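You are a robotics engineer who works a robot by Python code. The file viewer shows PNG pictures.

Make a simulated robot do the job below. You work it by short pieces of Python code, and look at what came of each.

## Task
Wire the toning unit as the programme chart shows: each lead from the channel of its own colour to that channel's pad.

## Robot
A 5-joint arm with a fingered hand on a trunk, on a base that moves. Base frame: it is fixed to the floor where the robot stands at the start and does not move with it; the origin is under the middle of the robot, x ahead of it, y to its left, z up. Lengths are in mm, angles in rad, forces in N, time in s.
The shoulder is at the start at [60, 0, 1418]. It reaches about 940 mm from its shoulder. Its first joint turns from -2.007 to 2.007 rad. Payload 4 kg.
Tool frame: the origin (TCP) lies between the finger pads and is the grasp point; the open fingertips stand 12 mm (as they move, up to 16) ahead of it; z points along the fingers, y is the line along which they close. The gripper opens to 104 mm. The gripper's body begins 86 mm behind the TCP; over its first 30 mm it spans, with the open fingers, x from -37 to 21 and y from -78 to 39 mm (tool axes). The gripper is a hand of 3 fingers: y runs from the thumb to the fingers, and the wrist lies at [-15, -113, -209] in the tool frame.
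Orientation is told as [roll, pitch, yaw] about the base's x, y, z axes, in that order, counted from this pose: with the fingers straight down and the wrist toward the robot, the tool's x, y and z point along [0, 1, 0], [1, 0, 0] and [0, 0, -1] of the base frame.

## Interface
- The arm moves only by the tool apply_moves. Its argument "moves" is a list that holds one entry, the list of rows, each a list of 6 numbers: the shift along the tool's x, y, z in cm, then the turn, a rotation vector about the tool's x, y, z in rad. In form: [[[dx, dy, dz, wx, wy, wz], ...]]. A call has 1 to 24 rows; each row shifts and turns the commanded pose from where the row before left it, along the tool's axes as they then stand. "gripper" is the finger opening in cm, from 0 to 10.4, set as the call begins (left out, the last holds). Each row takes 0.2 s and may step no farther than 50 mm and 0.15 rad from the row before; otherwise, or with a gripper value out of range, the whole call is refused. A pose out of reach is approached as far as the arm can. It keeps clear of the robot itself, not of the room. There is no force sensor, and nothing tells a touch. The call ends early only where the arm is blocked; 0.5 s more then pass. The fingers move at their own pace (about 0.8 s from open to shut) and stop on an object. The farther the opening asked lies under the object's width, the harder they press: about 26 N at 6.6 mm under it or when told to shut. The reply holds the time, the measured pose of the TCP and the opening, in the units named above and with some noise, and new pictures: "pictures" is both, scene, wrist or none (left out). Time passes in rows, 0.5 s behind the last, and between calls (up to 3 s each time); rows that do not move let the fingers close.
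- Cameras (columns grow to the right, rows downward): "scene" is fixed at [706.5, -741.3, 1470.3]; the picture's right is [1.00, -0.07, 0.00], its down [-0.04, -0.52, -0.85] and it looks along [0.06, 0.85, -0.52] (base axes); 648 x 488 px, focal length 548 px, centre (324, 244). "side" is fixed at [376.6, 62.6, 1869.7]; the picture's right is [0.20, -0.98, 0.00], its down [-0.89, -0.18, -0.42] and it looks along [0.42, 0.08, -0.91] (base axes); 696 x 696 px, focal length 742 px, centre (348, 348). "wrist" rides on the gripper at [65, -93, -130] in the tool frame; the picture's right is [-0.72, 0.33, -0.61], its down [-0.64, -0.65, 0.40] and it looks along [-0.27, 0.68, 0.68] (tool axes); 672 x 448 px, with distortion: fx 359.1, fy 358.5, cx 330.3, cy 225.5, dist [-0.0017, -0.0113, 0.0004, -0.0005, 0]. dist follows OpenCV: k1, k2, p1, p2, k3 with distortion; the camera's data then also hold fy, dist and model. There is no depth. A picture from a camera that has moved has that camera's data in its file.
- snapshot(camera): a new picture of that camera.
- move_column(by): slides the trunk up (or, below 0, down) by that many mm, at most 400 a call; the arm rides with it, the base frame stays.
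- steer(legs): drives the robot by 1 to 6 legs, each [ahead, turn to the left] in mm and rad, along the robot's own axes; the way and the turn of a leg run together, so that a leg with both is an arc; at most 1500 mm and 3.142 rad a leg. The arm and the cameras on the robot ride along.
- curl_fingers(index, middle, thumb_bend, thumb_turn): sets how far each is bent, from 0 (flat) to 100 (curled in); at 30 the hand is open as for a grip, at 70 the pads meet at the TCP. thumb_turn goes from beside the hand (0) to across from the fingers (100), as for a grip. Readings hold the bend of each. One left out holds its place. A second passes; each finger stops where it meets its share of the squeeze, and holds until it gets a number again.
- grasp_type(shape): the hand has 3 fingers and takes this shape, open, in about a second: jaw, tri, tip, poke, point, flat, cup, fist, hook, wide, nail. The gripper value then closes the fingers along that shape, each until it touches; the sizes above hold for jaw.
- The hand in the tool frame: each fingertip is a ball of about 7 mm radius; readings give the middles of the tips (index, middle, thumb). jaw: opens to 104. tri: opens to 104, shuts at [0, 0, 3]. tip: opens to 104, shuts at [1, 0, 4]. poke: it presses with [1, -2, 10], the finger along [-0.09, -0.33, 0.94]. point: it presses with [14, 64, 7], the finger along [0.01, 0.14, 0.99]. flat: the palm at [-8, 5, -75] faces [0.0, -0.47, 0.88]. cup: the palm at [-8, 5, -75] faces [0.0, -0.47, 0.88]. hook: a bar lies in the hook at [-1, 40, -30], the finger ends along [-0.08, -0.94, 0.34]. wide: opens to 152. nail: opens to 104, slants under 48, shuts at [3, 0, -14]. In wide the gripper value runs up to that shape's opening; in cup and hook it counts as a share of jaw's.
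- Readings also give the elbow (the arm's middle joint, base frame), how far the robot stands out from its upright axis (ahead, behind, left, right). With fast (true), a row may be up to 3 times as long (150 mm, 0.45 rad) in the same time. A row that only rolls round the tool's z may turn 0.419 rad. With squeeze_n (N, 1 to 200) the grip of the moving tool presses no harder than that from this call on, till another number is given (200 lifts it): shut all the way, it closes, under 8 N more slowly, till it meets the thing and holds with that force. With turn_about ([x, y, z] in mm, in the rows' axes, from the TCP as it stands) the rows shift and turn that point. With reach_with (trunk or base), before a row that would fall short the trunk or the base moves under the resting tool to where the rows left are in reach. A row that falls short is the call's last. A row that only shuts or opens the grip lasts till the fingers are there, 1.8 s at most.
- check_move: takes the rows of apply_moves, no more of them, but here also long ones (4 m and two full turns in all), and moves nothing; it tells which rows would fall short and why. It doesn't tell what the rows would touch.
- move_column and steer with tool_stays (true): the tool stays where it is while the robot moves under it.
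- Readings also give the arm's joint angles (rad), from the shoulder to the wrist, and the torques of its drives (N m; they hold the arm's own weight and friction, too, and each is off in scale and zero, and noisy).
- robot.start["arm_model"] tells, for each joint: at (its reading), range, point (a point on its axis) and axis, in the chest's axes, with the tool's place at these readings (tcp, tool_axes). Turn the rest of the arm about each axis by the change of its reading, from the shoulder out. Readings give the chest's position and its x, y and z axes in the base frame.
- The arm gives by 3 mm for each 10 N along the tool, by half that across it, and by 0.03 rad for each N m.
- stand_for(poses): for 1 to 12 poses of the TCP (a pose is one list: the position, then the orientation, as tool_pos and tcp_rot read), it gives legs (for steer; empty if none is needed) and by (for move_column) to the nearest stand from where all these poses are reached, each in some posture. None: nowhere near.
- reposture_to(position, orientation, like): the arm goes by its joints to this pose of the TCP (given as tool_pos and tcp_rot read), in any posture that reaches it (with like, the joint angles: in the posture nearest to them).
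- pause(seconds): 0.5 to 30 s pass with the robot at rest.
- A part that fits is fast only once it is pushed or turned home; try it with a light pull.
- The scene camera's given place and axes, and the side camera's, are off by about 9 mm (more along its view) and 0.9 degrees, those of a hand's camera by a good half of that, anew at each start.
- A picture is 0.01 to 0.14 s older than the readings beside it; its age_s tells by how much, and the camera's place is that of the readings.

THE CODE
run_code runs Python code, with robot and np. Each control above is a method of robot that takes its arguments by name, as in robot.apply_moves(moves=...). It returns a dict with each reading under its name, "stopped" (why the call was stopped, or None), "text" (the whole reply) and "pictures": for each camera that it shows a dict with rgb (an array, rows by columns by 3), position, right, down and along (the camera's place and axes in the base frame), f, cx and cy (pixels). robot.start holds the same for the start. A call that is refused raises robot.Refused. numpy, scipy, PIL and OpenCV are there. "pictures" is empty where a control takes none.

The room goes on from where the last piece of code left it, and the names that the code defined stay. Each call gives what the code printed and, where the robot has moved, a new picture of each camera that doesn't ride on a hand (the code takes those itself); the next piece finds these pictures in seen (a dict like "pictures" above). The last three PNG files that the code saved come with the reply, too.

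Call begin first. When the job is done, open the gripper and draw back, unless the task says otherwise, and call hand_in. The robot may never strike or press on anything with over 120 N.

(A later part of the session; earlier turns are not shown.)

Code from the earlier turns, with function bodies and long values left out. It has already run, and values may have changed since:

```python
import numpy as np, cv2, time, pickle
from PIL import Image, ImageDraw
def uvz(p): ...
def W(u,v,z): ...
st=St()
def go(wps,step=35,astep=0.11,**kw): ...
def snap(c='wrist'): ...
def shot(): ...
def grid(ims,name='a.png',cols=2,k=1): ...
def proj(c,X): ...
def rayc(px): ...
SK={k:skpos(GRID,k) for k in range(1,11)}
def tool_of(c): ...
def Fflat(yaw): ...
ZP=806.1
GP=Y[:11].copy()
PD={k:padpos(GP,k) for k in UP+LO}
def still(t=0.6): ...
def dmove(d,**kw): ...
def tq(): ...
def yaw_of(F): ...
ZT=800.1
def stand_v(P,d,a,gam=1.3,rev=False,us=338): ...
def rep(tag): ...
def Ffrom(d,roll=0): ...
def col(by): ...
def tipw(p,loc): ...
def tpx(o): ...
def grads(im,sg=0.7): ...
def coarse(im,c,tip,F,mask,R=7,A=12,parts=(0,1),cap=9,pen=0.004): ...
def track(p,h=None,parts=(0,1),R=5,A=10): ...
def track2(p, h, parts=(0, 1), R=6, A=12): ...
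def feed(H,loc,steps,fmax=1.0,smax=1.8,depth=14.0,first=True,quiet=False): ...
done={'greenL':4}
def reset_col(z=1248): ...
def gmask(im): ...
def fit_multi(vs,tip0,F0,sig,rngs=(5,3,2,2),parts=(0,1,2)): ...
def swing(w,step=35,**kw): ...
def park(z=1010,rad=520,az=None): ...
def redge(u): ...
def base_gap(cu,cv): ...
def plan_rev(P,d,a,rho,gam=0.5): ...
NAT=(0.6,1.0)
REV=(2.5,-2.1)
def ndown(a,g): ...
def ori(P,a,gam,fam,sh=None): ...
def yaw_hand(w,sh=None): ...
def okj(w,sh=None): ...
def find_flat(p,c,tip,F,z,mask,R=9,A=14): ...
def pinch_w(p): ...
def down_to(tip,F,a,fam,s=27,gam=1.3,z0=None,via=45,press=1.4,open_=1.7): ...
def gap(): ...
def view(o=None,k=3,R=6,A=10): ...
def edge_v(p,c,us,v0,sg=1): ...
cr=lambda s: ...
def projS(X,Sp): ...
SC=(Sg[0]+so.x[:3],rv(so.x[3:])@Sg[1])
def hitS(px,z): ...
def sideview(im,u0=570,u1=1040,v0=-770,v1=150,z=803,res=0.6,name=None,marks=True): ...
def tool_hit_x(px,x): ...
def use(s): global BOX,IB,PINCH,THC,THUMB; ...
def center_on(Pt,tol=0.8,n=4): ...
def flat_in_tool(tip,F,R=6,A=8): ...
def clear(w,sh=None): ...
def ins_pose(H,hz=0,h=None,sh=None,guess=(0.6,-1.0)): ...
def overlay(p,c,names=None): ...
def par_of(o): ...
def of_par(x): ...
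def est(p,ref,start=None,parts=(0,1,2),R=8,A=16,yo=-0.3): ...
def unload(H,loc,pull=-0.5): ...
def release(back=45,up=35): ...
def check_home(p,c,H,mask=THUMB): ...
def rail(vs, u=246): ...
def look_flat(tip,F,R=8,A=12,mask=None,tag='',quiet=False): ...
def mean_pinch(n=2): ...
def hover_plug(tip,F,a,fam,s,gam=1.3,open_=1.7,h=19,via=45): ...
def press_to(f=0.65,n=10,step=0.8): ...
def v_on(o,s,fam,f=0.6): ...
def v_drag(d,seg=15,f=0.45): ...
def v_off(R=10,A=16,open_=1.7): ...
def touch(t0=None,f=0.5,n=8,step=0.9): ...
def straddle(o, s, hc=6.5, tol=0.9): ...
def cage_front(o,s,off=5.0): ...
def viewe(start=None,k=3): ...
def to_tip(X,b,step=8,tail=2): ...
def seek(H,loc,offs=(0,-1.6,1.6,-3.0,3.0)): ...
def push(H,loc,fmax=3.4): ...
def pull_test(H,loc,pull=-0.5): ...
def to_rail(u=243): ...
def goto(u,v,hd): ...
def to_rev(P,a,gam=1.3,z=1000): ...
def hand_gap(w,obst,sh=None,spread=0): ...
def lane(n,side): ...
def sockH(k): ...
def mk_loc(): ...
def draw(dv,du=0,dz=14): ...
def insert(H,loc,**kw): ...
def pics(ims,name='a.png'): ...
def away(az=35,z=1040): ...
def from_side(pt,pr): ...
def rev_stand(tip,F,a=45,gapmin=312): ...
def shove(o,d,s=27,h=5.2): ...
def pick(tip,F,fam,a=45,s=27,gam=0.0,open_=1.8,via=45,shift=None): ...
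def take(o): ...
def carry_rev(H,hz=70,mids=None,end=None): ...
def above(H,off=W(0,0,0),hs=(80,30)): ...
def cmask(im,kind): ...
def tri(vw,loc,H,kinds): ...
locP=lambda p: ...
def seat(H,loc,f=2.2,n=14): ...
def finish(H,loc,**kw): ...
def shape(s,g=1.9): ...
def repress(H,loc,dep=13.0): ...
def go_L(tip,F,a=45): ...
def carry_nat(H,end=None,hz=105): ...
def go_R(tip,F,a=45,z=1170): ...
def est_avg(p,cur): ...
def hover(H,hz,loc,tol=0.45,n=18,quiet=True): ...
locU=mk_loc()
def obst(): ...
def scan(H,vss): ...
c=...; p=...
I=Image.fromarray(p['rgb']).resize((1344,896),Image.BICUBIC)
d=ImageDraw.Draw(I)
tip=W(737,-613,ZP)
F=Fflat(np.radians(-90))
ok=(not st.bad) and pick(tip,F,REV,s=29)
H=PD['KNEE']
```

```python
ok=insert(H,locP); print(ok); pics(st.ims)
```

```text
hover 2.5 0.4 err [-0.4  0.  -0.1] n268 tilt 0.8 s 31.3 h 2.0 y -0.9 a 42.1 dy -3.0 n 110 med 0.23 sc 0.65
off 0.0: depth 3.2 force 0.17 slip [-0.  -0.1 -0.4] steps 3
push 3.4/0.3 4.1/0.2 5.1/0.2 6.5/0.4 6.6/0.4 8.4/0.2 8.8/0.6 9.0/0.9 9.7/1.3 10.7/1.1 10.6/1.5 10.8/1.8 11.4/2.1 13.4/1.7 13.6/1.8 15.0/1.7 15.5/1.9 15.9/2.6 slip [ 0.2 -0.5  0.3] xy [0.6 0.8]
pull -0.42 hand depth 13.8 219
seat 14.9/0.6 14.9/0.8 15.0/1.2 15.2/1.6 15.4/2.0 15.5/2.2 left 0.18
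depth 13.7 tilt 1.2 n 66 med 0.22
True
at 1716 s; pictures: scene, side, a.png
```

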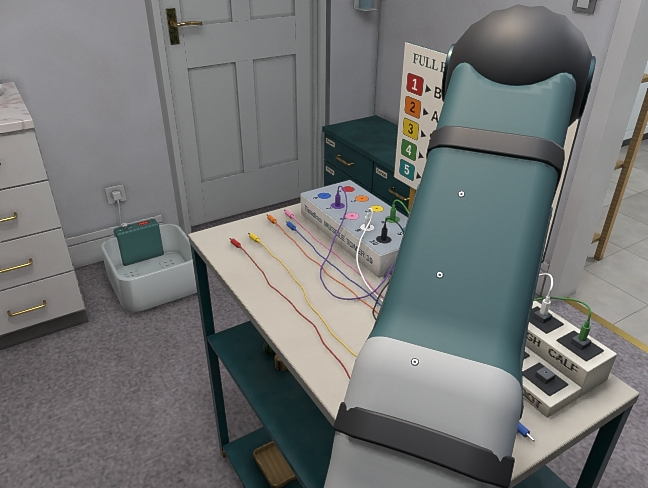

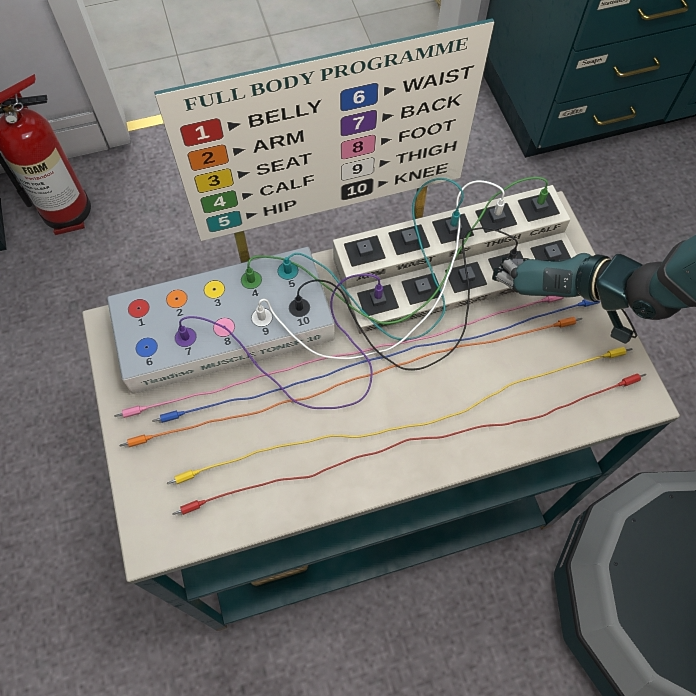

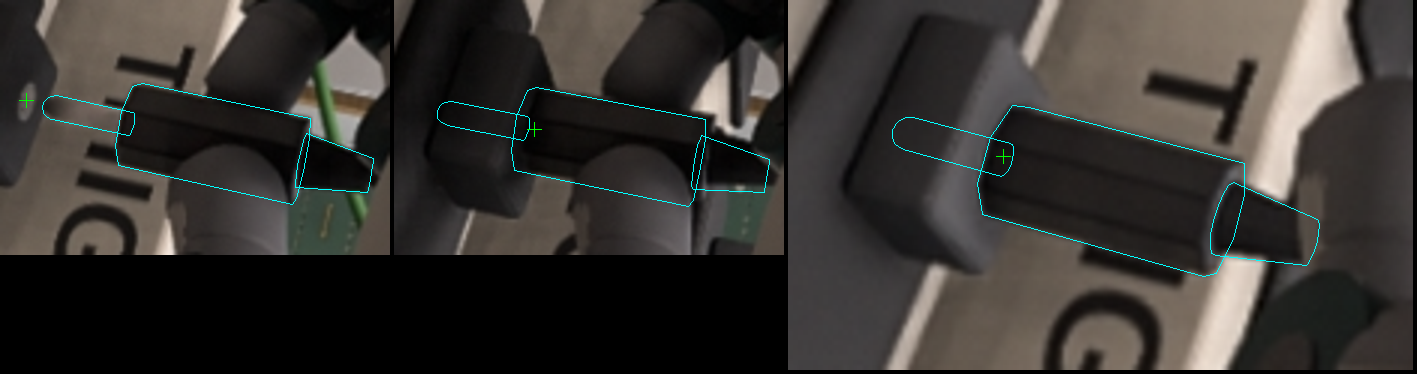

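```python
done['blackR']='KNEE'; away(az=30)
tip,F=lane('yellow','R'); print(uvz(tip),np.degrees(yaw_of(F))); go_R(tip,F,z=1165); ok=(not st.bad) and pick(tip,F,REV,s=29); print(ok); pics(st.ims)
H=PD['SEAT']
if ok:
    draw(-70)
    if carry_rev(H,end=(810,-530)): vw=above(H,hs=(95,55)); tri(vw,locP,H,['green','teal'])
```

```text
[ 713.82 -712.11  806.1 ] -88.92228364382945
stand [ 380. -967.   44.] rho 560 gap 314
base [  247.36 -1011.65  1139.1 ] head 89.9 []
base [  242.18 -1099.47  1139.9 ] head 87.2 []
base [ 377.48 -967.32 1139.4 ] head 43.9 []
skew -0.3 ok True
seen [ 711.  -710.4] yaw -92.4 s 26.0 h 18.6 y 14.2 a 45.2 dy 2.2 n 107 med 0.22 sc 0.79
touch 6.1/-0.06 4.1/-0.08 2.4/-0.05 2.3/0.00 2.4/-0.44 2.5/-0.92
down [ 711.  -709.2] yaw -98.5 s 29.8 h 2.6 y -2.1 a 44.9 dy 10.5 n 128 med 0.19 sc 0.92
  gap 23.9 s 29.6 h 1.5 y -0.8 a 43.8 dy 6.4 n 118 med 0.24 sc 0.95 [4.0, 11.1, -13.9] [3.6, -12.8, -15.0]
  gap 22.2 s 30.0 h 1.3 y -0.6 a 42.9 dy -0.4 n 123 med 0.17 sc 0.96 [4.4, 10.6, -13.6] [3.8, -11.6, -15.9]
True
psi 43 True 499 umax 935 zmin body 892 cam [ 772. -578.  888.] wrist [ 766. -602. 1003.]
  gap 22.0 s 29.8 h 1.1 y -0.9 a 40.5 dy -3.6 n 128 med 0.24 sc 0.90 [4.6, 10.1, -12.9] [1.6, -11.9, -15.6]
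  gap 22.0 s 29.6 h 0.8 y -1.2 a 41.6 dy -3.2 n 123 med 0.35 sc 0.87 [4.6, 10.1, -12.9] [1.6, -11.9, -15.6]
  gap 22.0 s 30.0 h 1.5 y -0.7 a 41.6 dy -3.1 n 124 med 0.25 sc 0.89 [4.6, 10.1, -12.9] [1.6, -11.9, -15.6]
green v-40: v-20:(39,32) v0:(27,23) v20:(29,9) v40:(-12,7)
teal v-40: v-20:(28,66) v0: v20: v40:(-34,1),(-15,14),(-2,24),(3,28)
at 1773 s; pictures: scene, side, a.png, b.png
```

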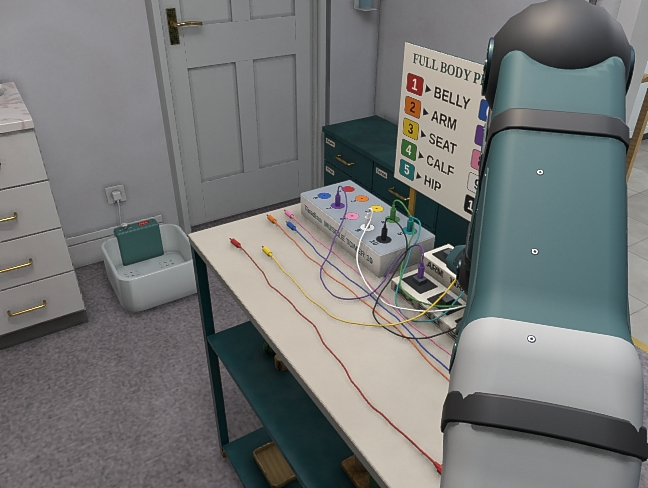

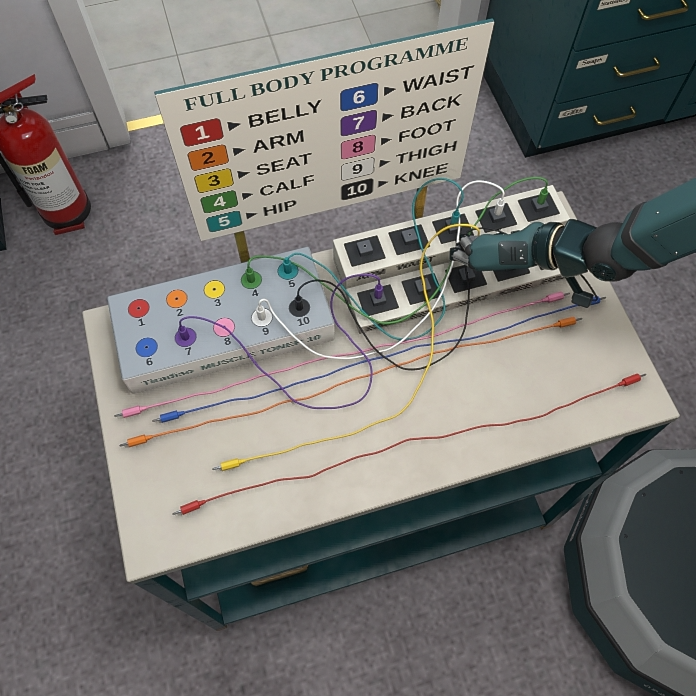

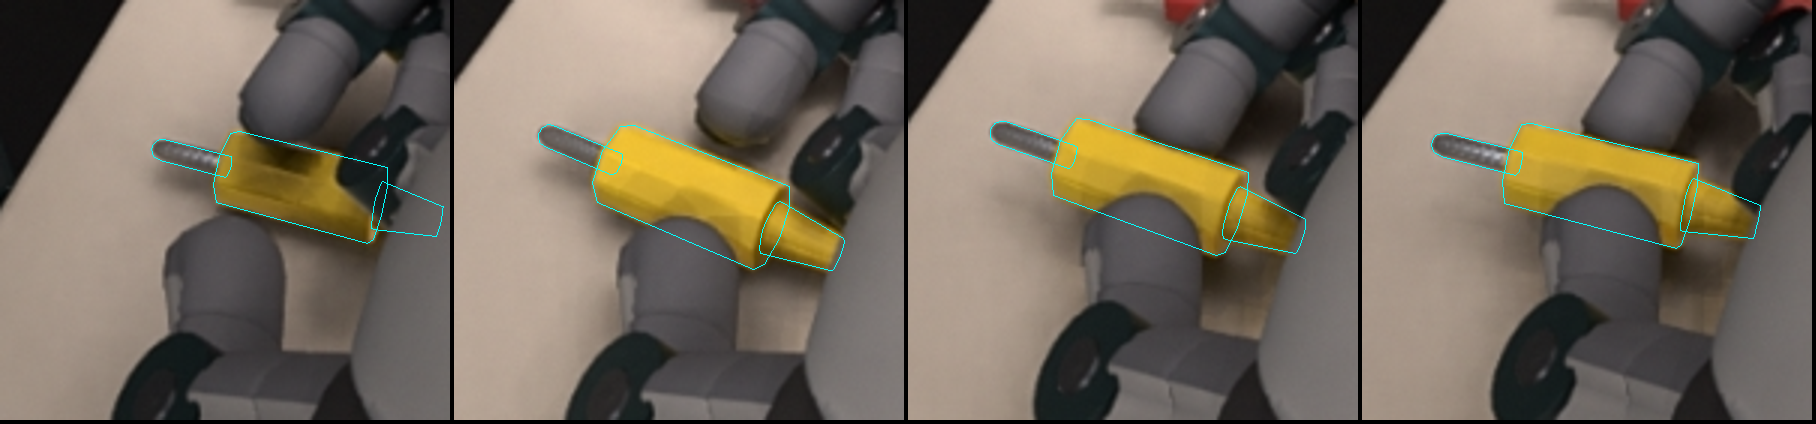

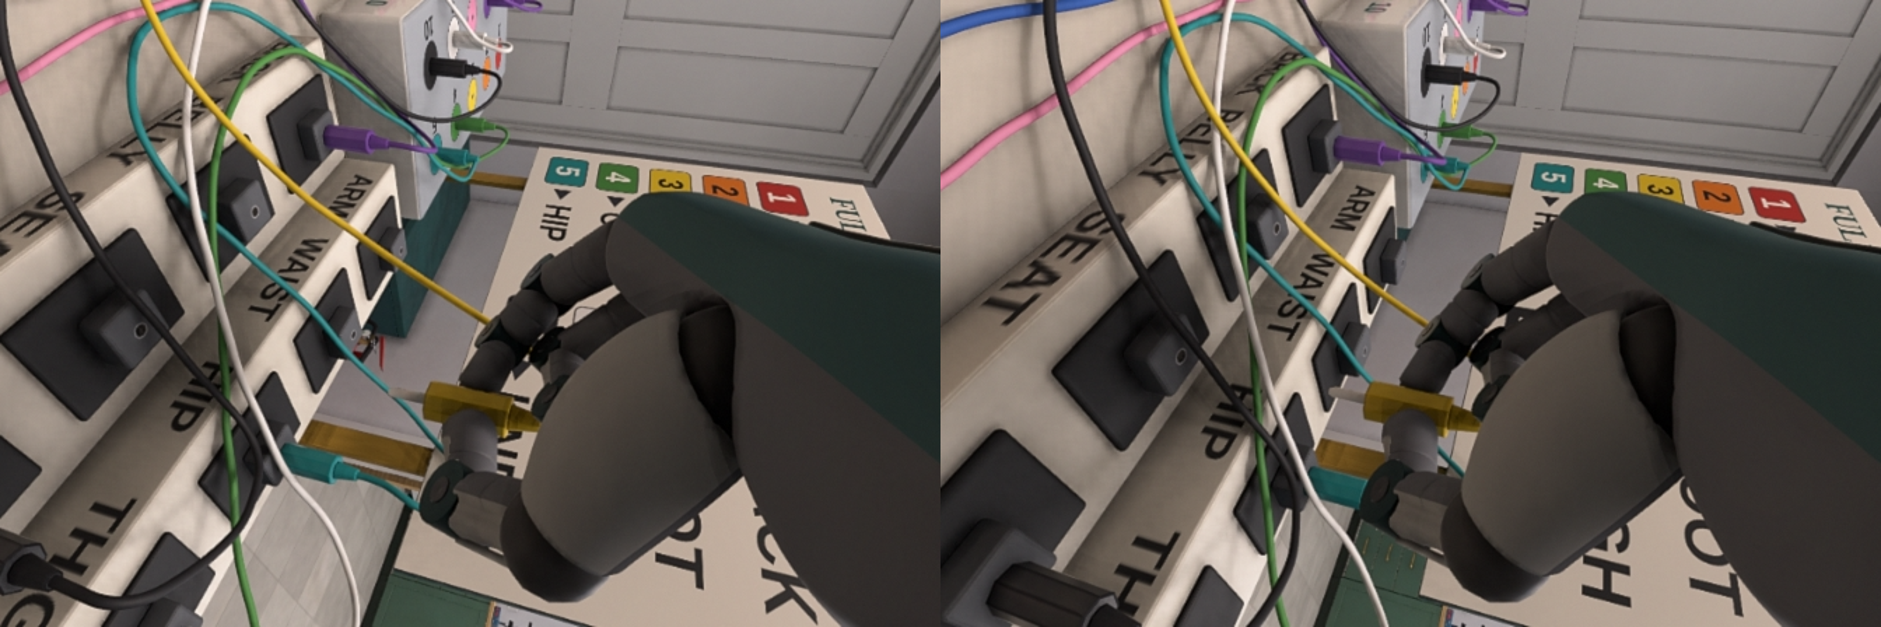

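```python
src='''
def tri_poly(vw,loc,H,A,B,k=1.4):
    cs=[loc(p)[0] for p in vw]; A=(np.array(A)+.5)/k-.5; B=(np.array(B)-[672*k,0]+.5)/k-.5
    Bs=np.vstack([np.linspace(B[i],B[i+1],30) for i in range(len(B)-1)]); out=[]
    for a in A:
        d=cs[0][1]@rayc(a)[0]; X=cs[0][0]+np.arange(60,300,0.5)[:,None]*d; q=proj(cs[1],X); D=np.linalg.norm(q[:,None]-Bs[None],axis=-1).min(1); i=D.argmin()
        if D[i]<1.5: out.append(tuple(int(x) for x in uvz(X[i]-H).round()))
    print(out)
'''
open('lib40.py','w').write(src); exec(src)
tri_poly(vw,locP,H,[(100,265),(140,313),(180,360),(220,405),(250,445),(262,480)],[(1110,222),(1140,272),(1180,330),(1220,385),(1260,425),(1290,465),(1299,500),(1293,550)])
tri_poly(vw,locP,H,[(200,250),(220,330),(240,400),(270,455),(300,490)],[(1222,200),(1228,250),(1245,320),(1270,400),(1300,480),(1340,535),(1375,590)])
```

```text
[(-32, -1, 4), (-12, -1, 7), (9, -3, 14), (15, -14, 36), (34, -17, 43), (56, -20, 42)]
[(-8, 37, 3), (13, 16, 17), (24, -5, 34), (63, -7, 35), (89, -8, 43)]
at 1773 s; pictures: none, as the robot has not moved
```

```python
def sweep(H,loc,a,b_,back=None,z=3.0):
    p=shot(); b=tool_of(loc(p)[0])[0]-st.cp
    to_tip(H+W(a[0],a[1],35),b,tail=0); to_tip(H+W(a[0],a[1],z+4),b); p=shot(); b=tool_of(loc(p)[0])[0]-st.cp; to_tip(H+W(a[0],a[1],z),b); ims=[shot()]
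    to_tip(H+W(b_[0],b_[1],z),b,step=4); ims.append(shot()); still(2.5); to_tip(H+W(0,0,z+1) if back is None else H+W(*back,z+1),b,step=5); still(1.5); o=viewe(); ims.append(o['img'])
    grid([i['rgb'][130:430,130:430] for i in ims],'b.png',cols=3,k=2)
print(hand_gap(ins_pose(H+W(0,-19,3)),obst())); sweep(H,locP,(-2,11),(-2,-19))
```

```text
(12.0, 'blackR', 1)
  gap 22.3 s 30.2 h 1.0 y -1.0 a 39.9 dy -2.6 n 124 med 0.33 sc 0.79 [4.6, 10.1, -12.9] [3.6, -12.2, -15.4]
at 1783 s; pictures: scene, side, b.png
```

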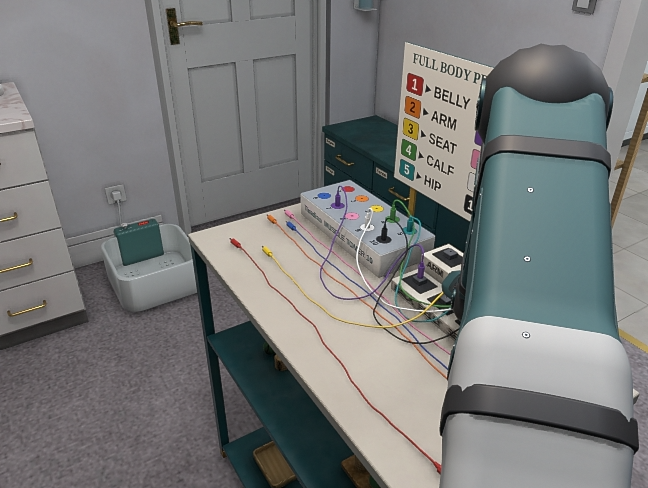

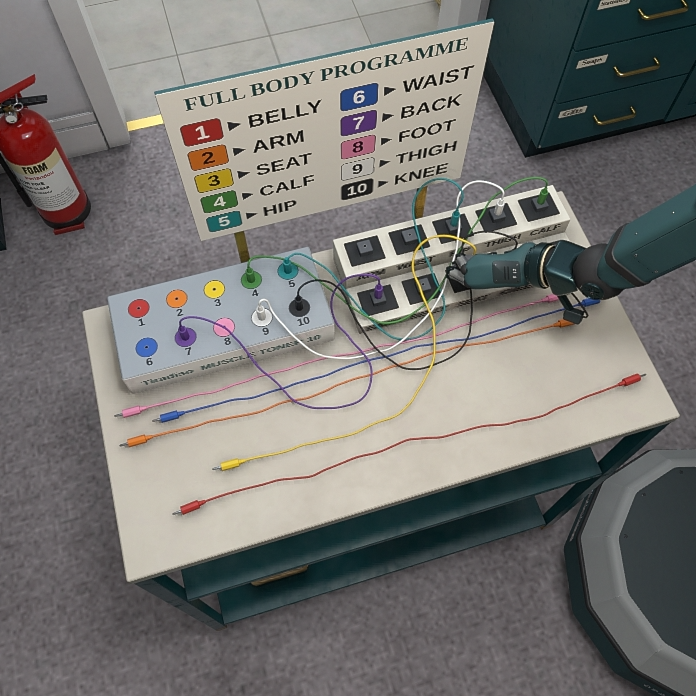

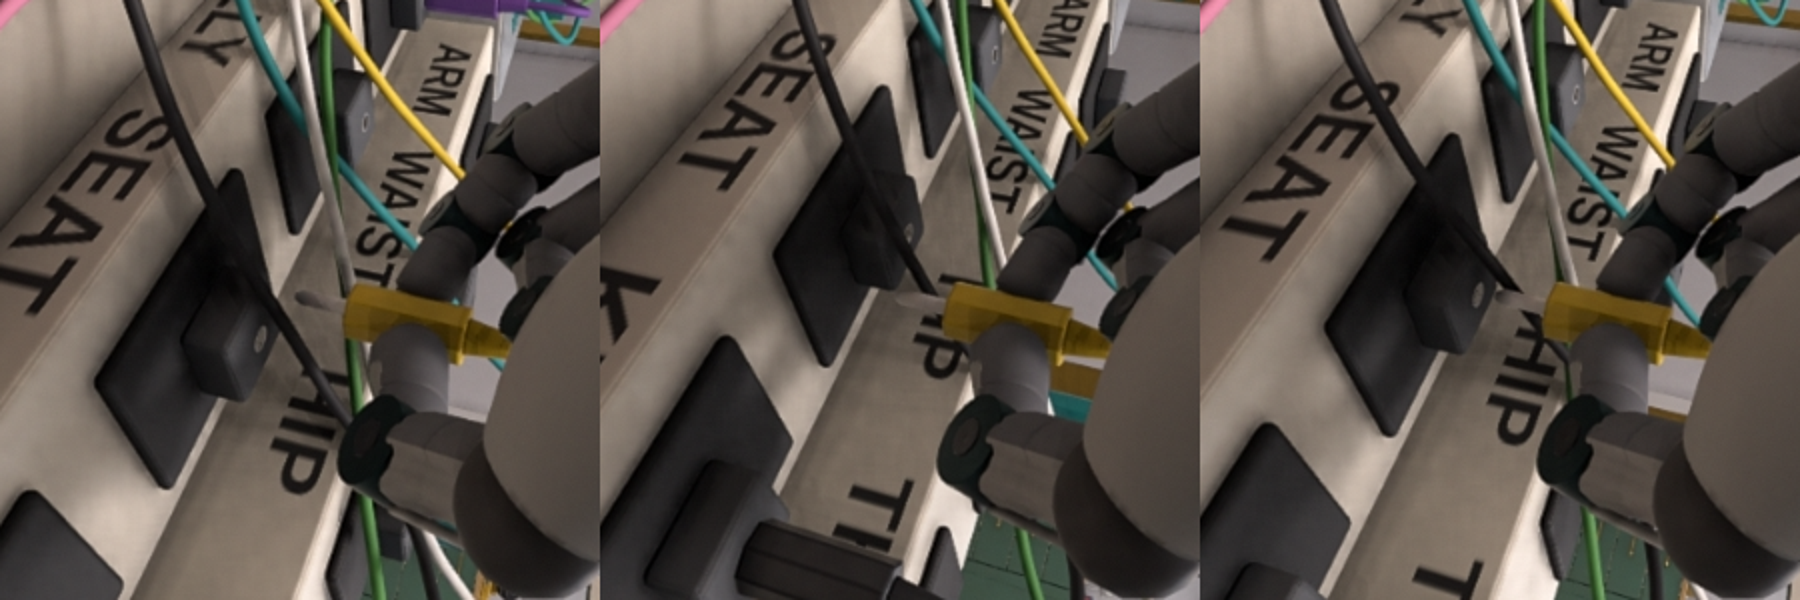

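```python
p=shot(); b=tool_of(locP(p)[0])[0]-st.cp; to_tip(H+W(-3,-4,12),b,tail=0); to_tip(H+W(-25,-4,45),b); still(1); pa=shot(); to_tip(H+W(-25,25,85),b); still(1); pb=shot(); vw=[pa,pb]; grid(vw,'b.png',k=1.4)
```

```text
at 1790 s; pictures: scene, side, b.png
```

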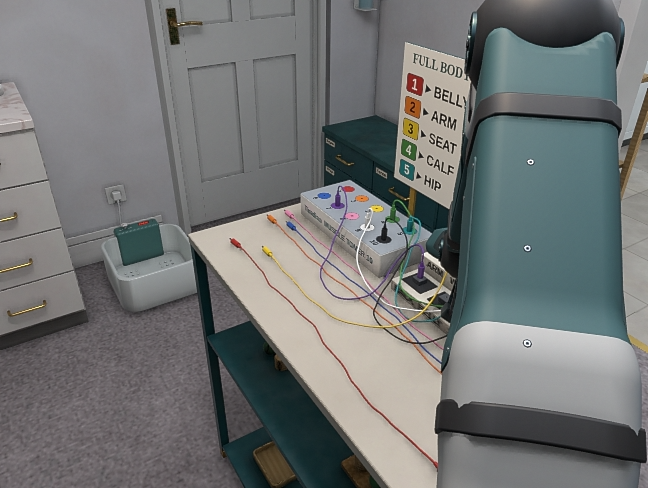

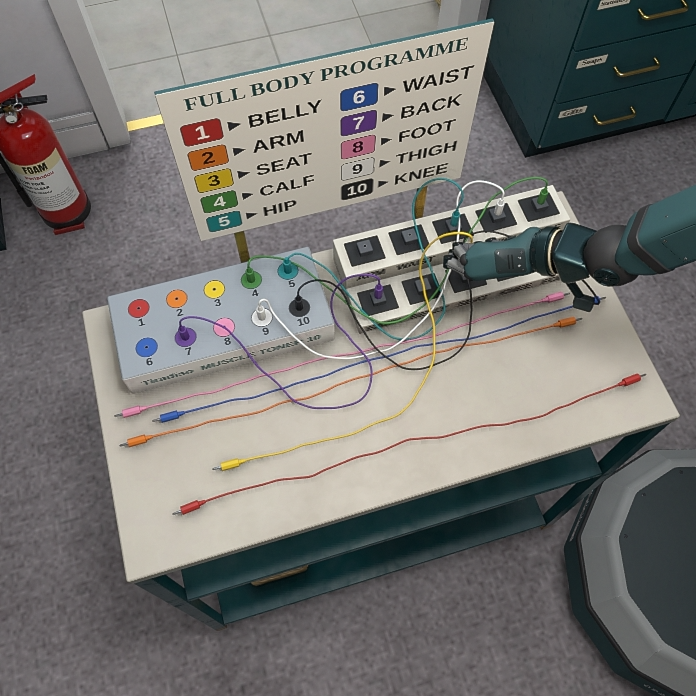

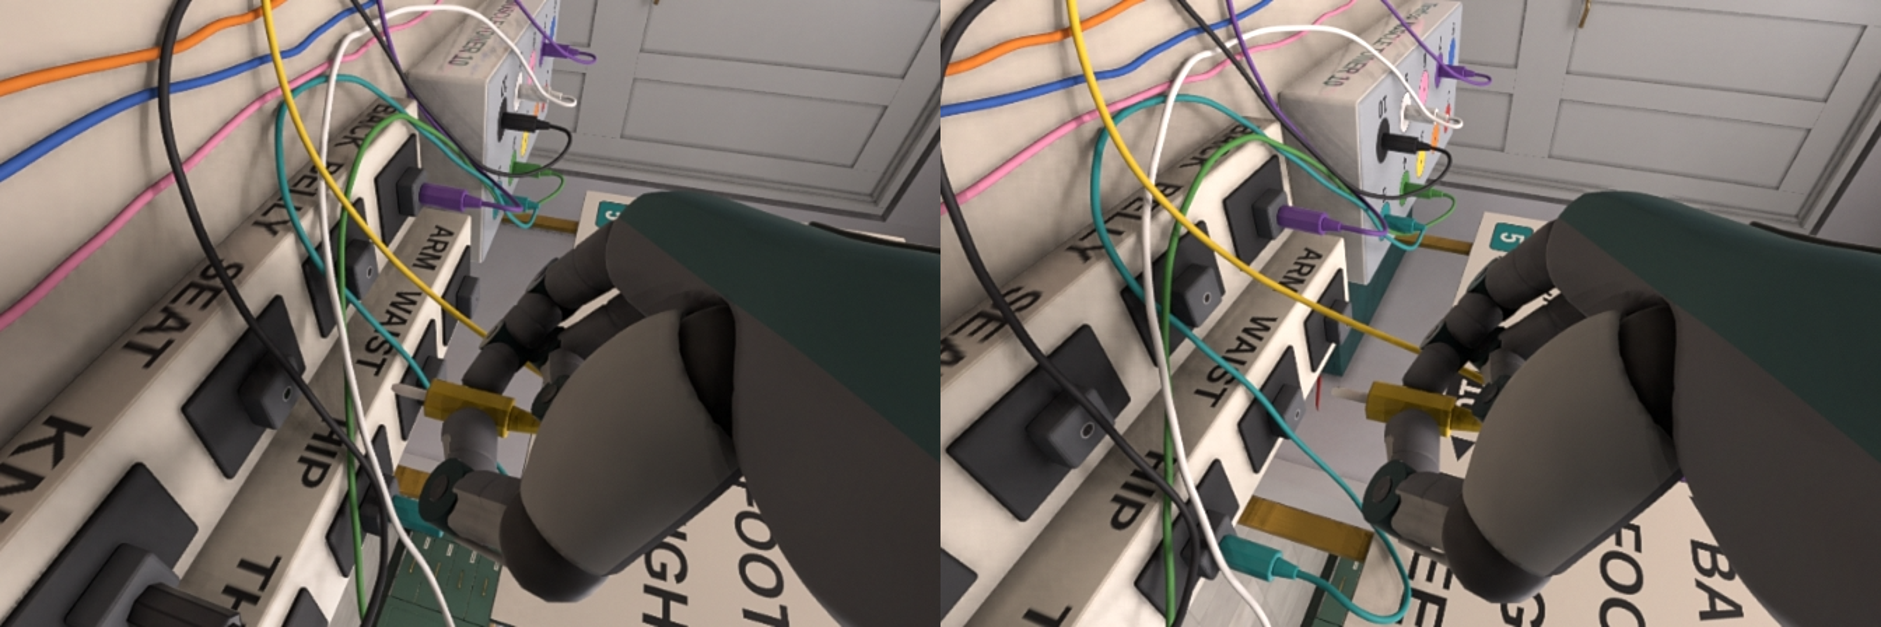

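```python
src='''
def tri_side(p,loc,H,A,B,k=1.4,x0=0):
    c=loc(p)[0]; A=(np.array(A)-[x0,0]+.5)/k-.5; B=np.array(B,float)
    Bs=np.vstack([np.linspace(B[i],B[i+1],30) for i in range(len(B)-1)]); out=[]
    for a in A:
        d=c[1]@rayc(a)[0]; X=c[0]+np.arange(60,330,0.5)[:,None]*d; X=X[X[:,2]>ZT]; q=projS(X,SC); D=np.linalg.norm(q[:,None]-Bs[None],axis=-1).min(1); i=D.argmin()
        if D[i]<1.5: out.append(tuple(int(x) for x in uvz(X[i]-H).round()))
    print(out)
def side_crop(box,k=6,name='c.png',marks=()):
    im=snap('side'); I=Image.fromarray(im['rgb']).crop(box); I=I.resize((I.width*k,I.height*k),Image.BICUBIC); d=ImageDraw.Draw(I)
    for x in range((box[0]//10+1)*10,box[2],10): X=(x-box[0]+.5)*k; d.line((X,0,X,6),fill='red'); d.text((X+2,6),str(x),fill='red')
    for y in range((box[1]//10+1)*10,box[3],10): Y=(y-box[1]+.5)*k; d.line((0,Y,6,Y),fill='red'); d.text((8,Y-5),str(y),fill='red')
    for m in marks: q=projS(np.array([m]),SC)[0]; X,Y=(q-box[:2]+.5)*k; d.ellipse((X-3,Y-3,X+3,Y+3),outline='lime')
    I.save(name)
'''
open('lib41.py','w').write(src); exec(src)
tri_side(pa,locP,H,[(165,130),(185,205),(215,275),(250,325),(280,360),(310,400),(340,435)],[(460,245),(466,270),(468,283),(471,300),(471,322),(466,345),(452,362)])
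side_crop((400,210,540,380),marks=[H])
```

```text
[(-88, 25, -33), (-69, 15, -26), (-47, 8, -19), (-29, 5, -10), (-15, 4, -1), (4, 2, 8), (24, 2, 17)]
at 1790 s; pictures: c.png
```

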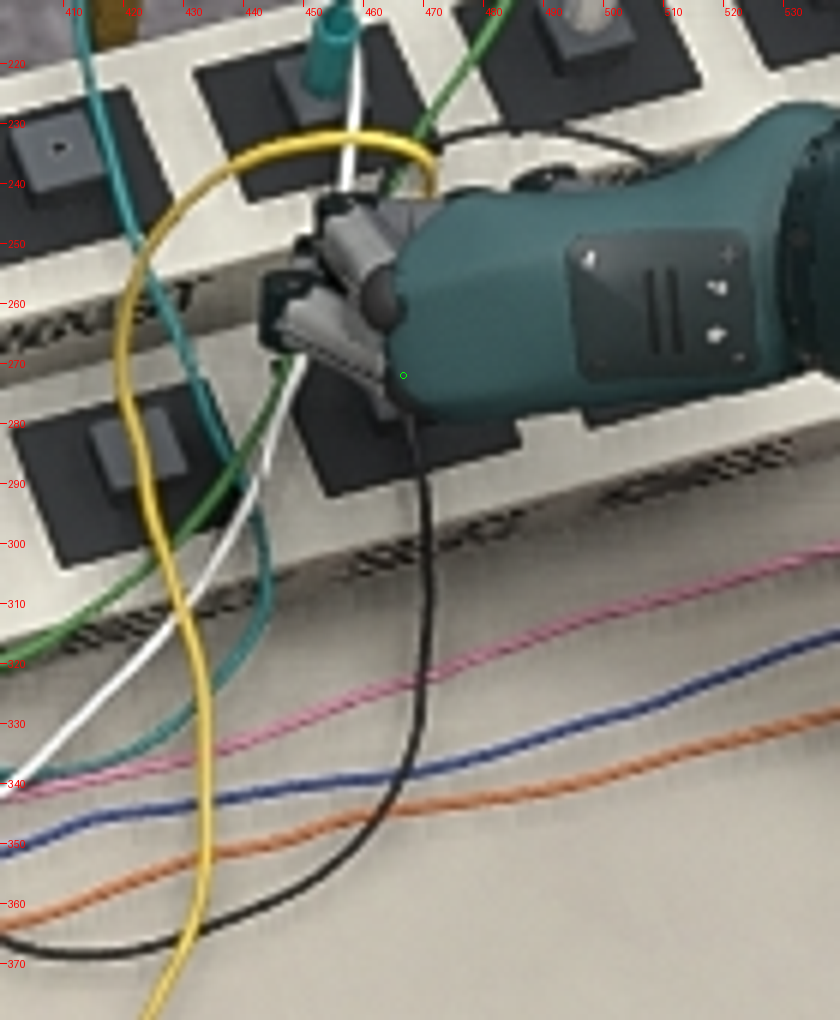

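```python
print(GP[9:],hand_gap(ins_pose(H+W(-20,-34,-9)),obst()))
p=shot(); b=tool_of(locP(p)[0])[0]-st.cp
to_tip(H+W(-20,19,30),b,tail=0); to_tip(H+W(-20,19,4),b); p=shot(); o=est(p,st.ref,st.h); st.h=o; b=tool_of(locP(p)[0])[0]-st.cp; to_tip(H+W(-20,19,4),b); col(-12.5); ims=[shot()]
print(uvz(tipw(ims[0],locP)[0]-H))
dmove(W(0,-53,0),step=4,tail=2); ims.append(shot()); print(uvz(tipw(ims[1],locP)[0]-H)); still(2); dmove(W(0,8,0),step=4); col(16); to_tip(H+W(0,0,8),b,step=6); o=viewe(); ims.append(o['img'])
grid([i['rgb'][130:430,130:430] for i in ims],'b.png',cols=3,k=2)
```

```text
[13.54  1.79] (15.2, 'blackR', 1)
[-19.81  19.13  -8.96]
[-21.53 -35.75  -7.79]
  gap 22.7 s 30.9 h 0.9 y -0.7 a 41.7 dy 1.1 n 111 med 0.31 sc 0.73 [3.3, 10.6, -12.8] [4.0, -12.1, -15.9]
at 1803 s; pictures: scene, side, b.png
```

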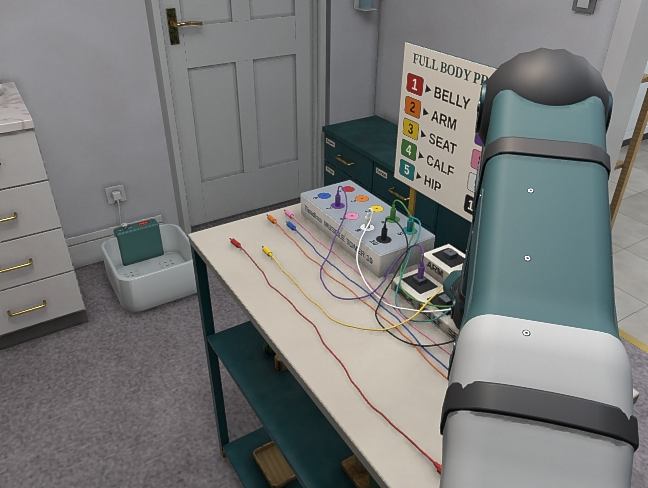

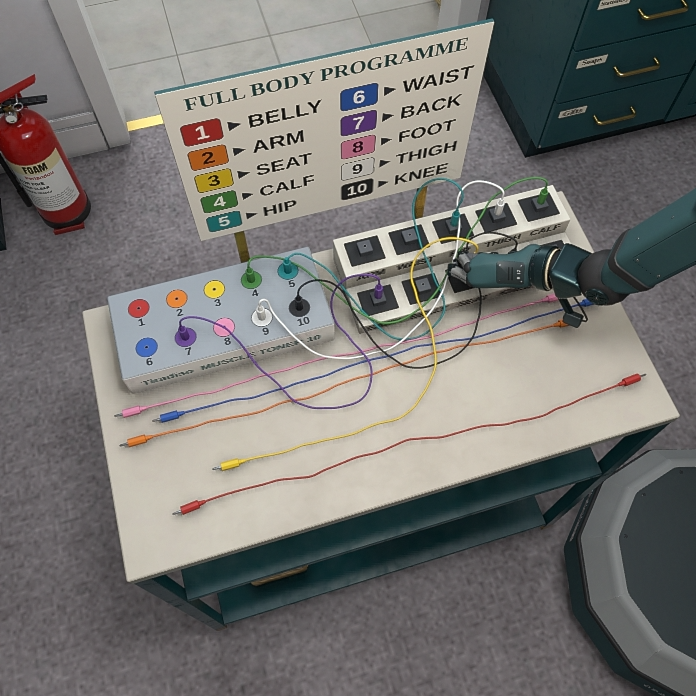

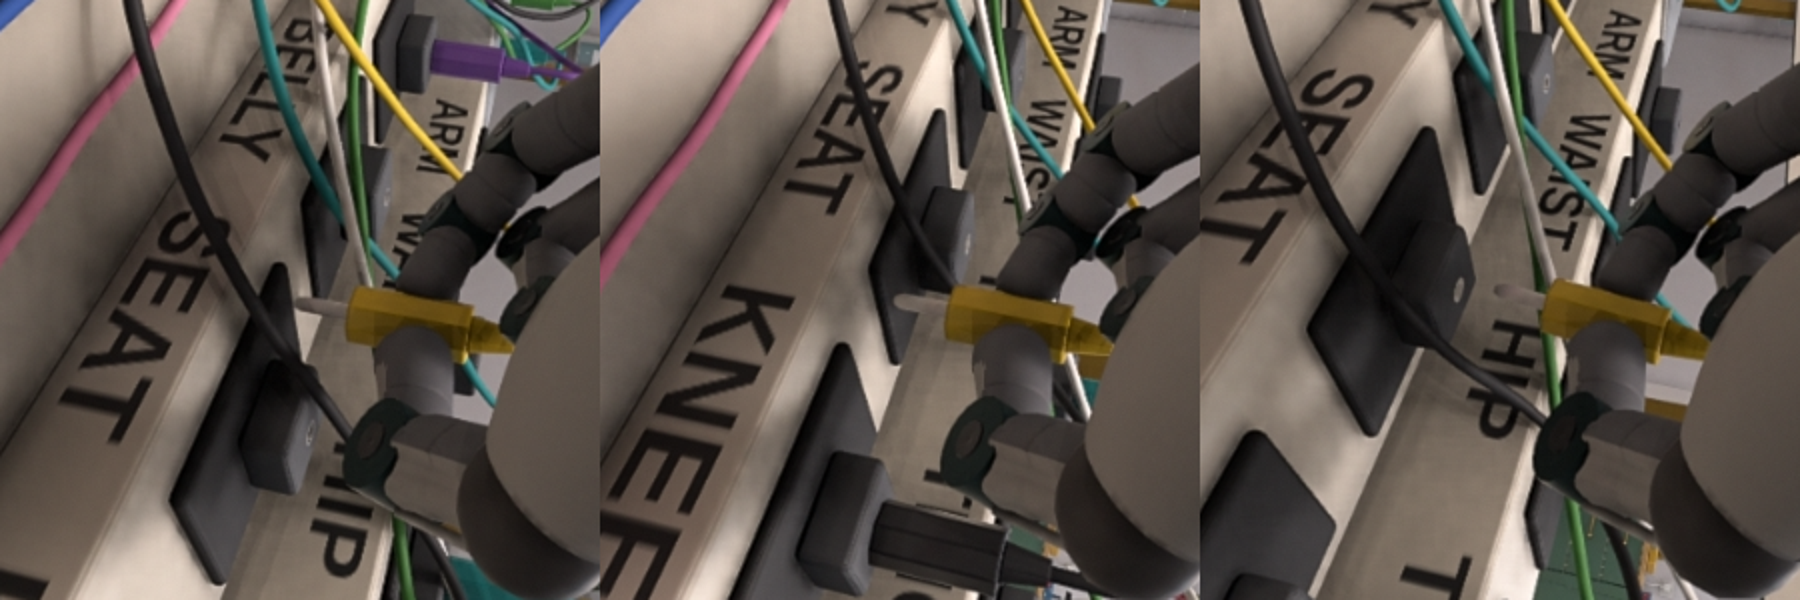

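```python
ok=insert(H,locP); print(ok); pics(st.ims)
```

```text
hover 2.3 1.1 1.2 0.3 err [-0.3  0.2 -0.2] n170 tilt 0.7 s 30.3 h 1.3 y -1.0 a 40.8 dy -1.4 n 116 med 0.34 sc 0.73
off 0.0: depth 4.0 force 0.08 slip [-0.3  0.4 -0.1] steps 4
push 4.1/0.5 4.8/0.8 6.2/0.5 6.8/0.7 7.7/0.6 9.3/0.6 9.3/0.8 9.5/1.2 9.9/1.4 10.8/1.5 10.9/1.7 11.7/1.6 11.8/2.0 14.0/1.7 14.1/2.1 14.6/2.0 15.8/2.1 16.1/2.5 slip [0.2 0.4 2.6] xy [0.2 0.1]
pull -0.42 hand depth 14.9 158
seat 15.0/1.2 15.1/1.3 15.4/1.9 15.7/1.6 15.7/2.2 15.9/2.6 left 0.51
depth 13.9 tilt 0.6 n 71 med 0.12
True
at 1837 s; pictures: scene, side, a.png
```

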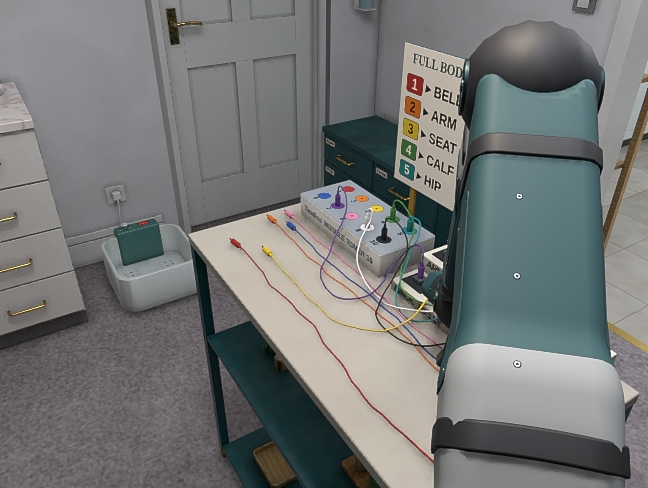

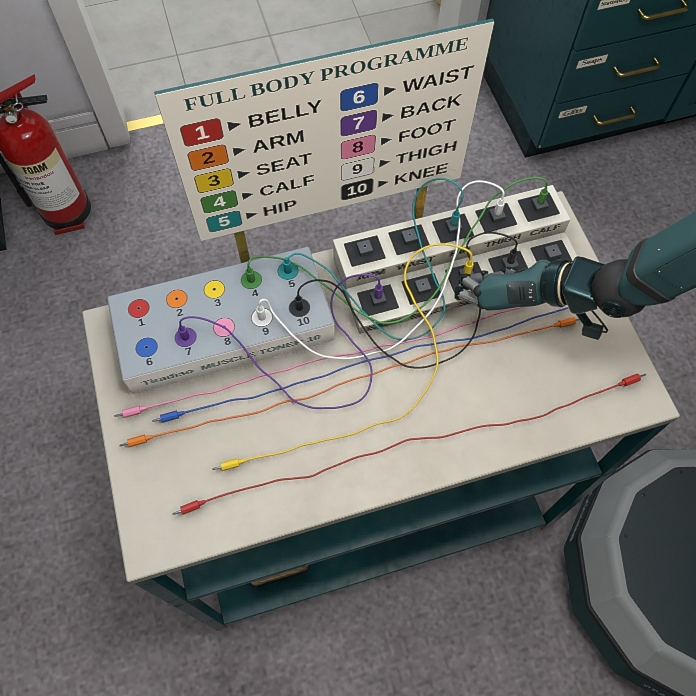

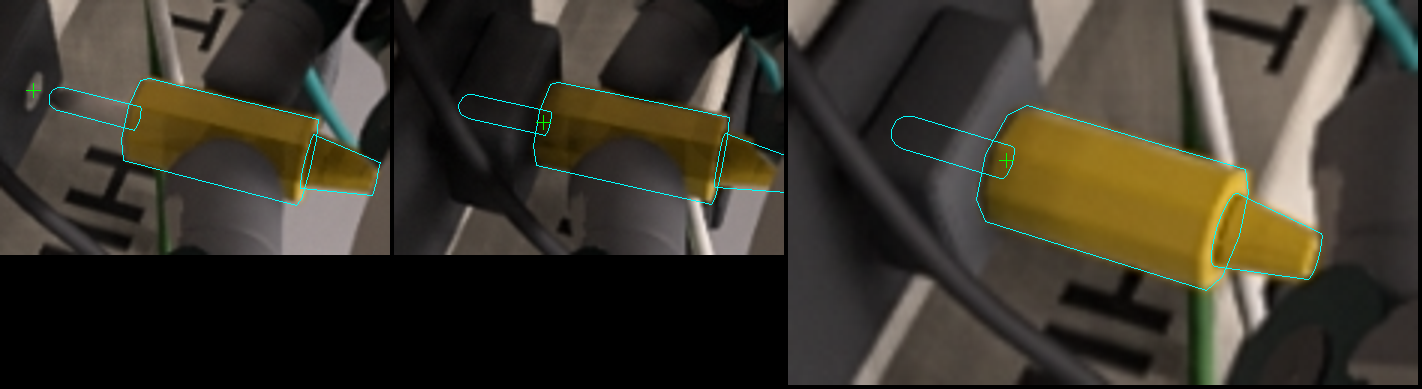

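```python
done['yellowR']='SEAT'; away(az=10)
im=snap('side'); sideview(im,650,860,-130,125,z=806,res=0.3,name='c.png')
tip,F=from_side((213.5,468),(243,462.5)); print(uvz(tip),np.degrees(yaw_of(F)))
F=Fflat(np.radians(90)); go_L(tip,F); ok=pick(tip,F,NAT,s=29); print(ok); pics(st.ims); H=sockH(3); locU=mk_loc()
if ok: scan(H,(-520,-450,-400,-350,-300))
```

```text
[715.14 -26.01 806.1 ] 83.99885587194736
vs -542
base [  243.63 -1098.88  1147.3 ] head 89.2 []
base [ 243.28 -596.16 1147.4 ] head 90.4 []
True
skew 0.4 ok True
seen [715.  -23.6] yaw 88.9 s 33.7 h 19.2 y 9.7 a 44.9 dy 1.3 n 115 med 0.25 sc 0.84
touch 4.9/0.05 3.6/0.08 2.6/0.18 2.3/0.47 2.2/0.85
down [716.9 -21.5] yaw 80.9 s 29.3 h 2.3 y -2.9 a 44.9 dy 9.2 n 120 med 0.14 sc 0.82
  gap 23.0 s 29.0 h 1.1 y -1.6 a 44.8 dy 4.9 n 119 med 0.22 sc 0.95 [3.2, 9.5, -14.5] [1.6, -13.5, -15.2]
  gap 21.6 s 29.3 h 0.8 y -1.8 a 44.0 dy -0.2 n 120 med 0.22 sc 0.96 [3.3, 9.0, -13.9] [1.7, -12.6, -15.5]
True
-520 psi 31 695 (13.5, 'greenL', 1)
-450 psi 27 663 (16.3, 'greenL', 1)
-400 psi 24 643 (18.5, 'greenL', 1)
-350 psi 20 626 (20.8, 'greenL', 1)
-300 psi 17 612 (21.9, 'whiteL', 3)
at 1869 s; pictures: scene, side, c.png, a.png
```

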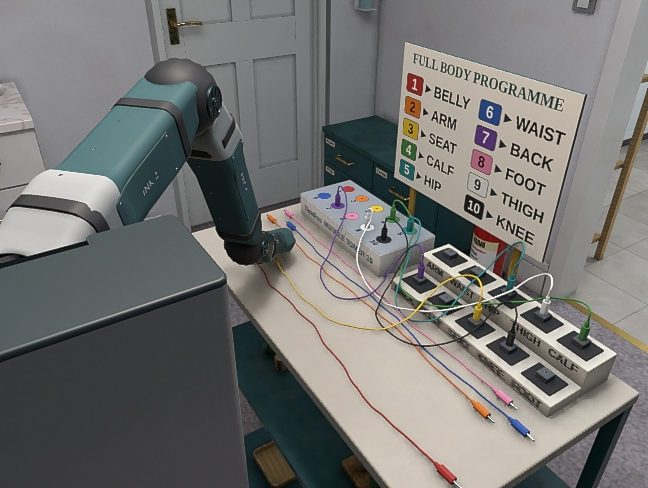

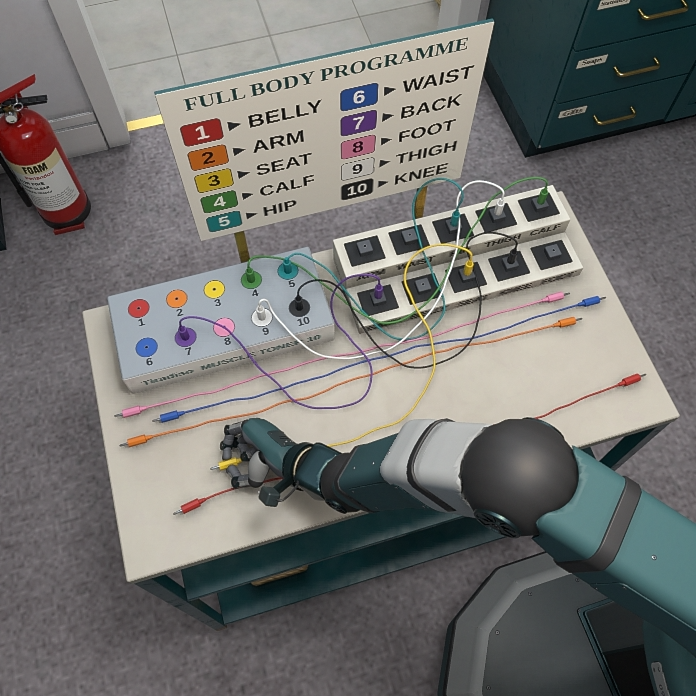

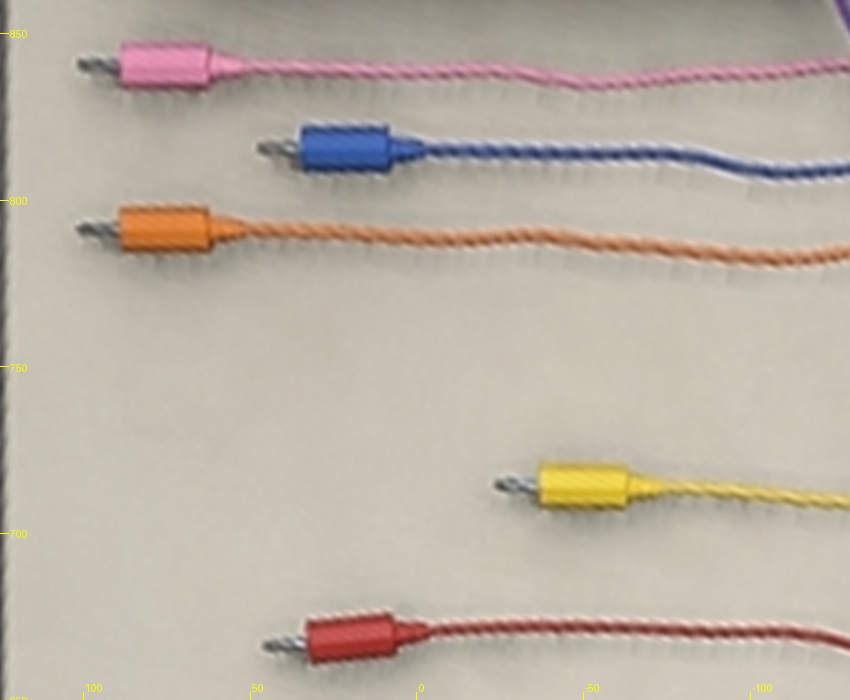

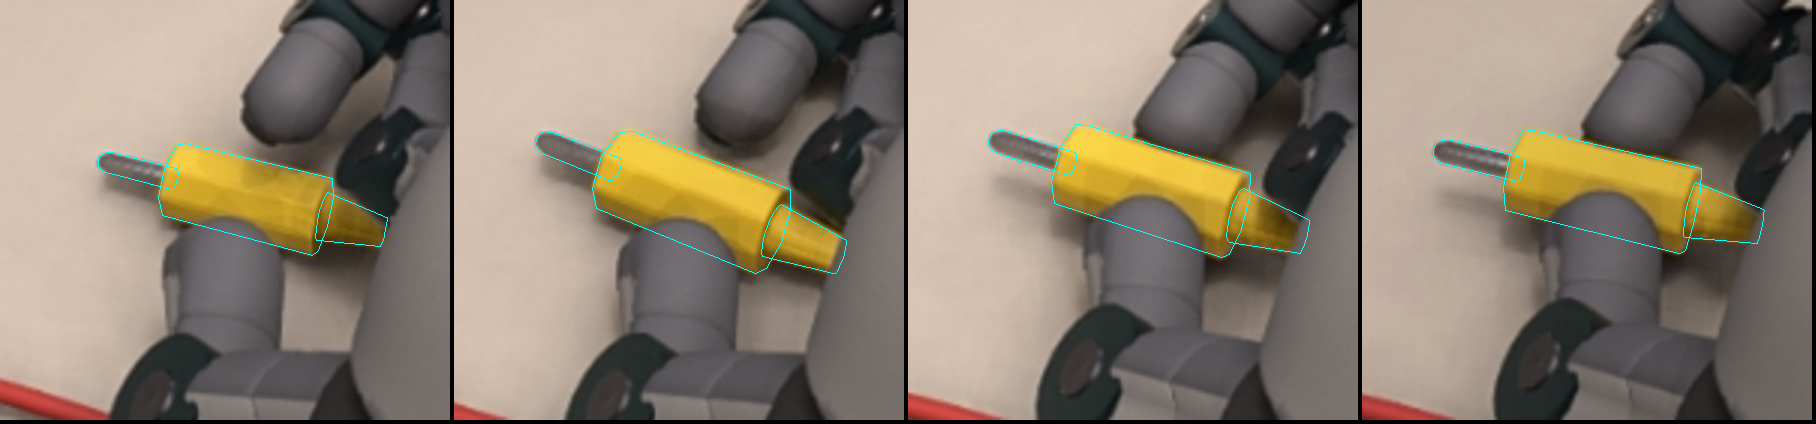

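```python
if carry_nat(H,end=(770,-250),hz=130):
    rail(-420); o=viewe()
    wp=[ins_pose(W(880,-215,1010)),ins_pose(W(950,-200,1005)),ins_pose(H+W(-12,-20,110))]; print([okj(x) for x in wp]); go(wp,step=15); vw=above(H,hs=(80,35))
```

```text
psi 32 False None umax 1017 zmin body 912 cam [ 837. -149.  909.] wrist [ 829. -171. 1024.] (12.9, 'greenL', 1)
  gap 21.8 s 29.3 h 0.5 y -2.1 a 42.6 dy -1.6 n 120 med 0.17 sc 0.87 [3.3, 9.0, -13.9] [2.1, -12.8, -15.1]
base [ 245.7  -480.58 1158.6 ] head 88.8 []
  gap 21.8 s 29.4 h 0.8 y -1.9 a 42.3 dy -1.6 n 122 med 0.21 sc 0.93 [3.3, 9.0, -13.9] [2.1, -12.8, -15.1]
[np.True_, np.True_, np.True_]
  gap 21.8 s 29.5 h 0.9 y -1.8 a 43.3 dy -1.0 n 121 med 0.18 sc 0.96 [3.3, 9.0, -13.9] [2.1, -12.8, -15.1]
  gap 21.8 s 29.5 h 0.9 y -1.8 a 43.3 dy -1.1 n 121 med 0.20 sc 0.97 [3.3, 9.0, -13.9] [2.1, -12.8, -15.1]
at 1887 s; pictures: scene, side, b.png
```

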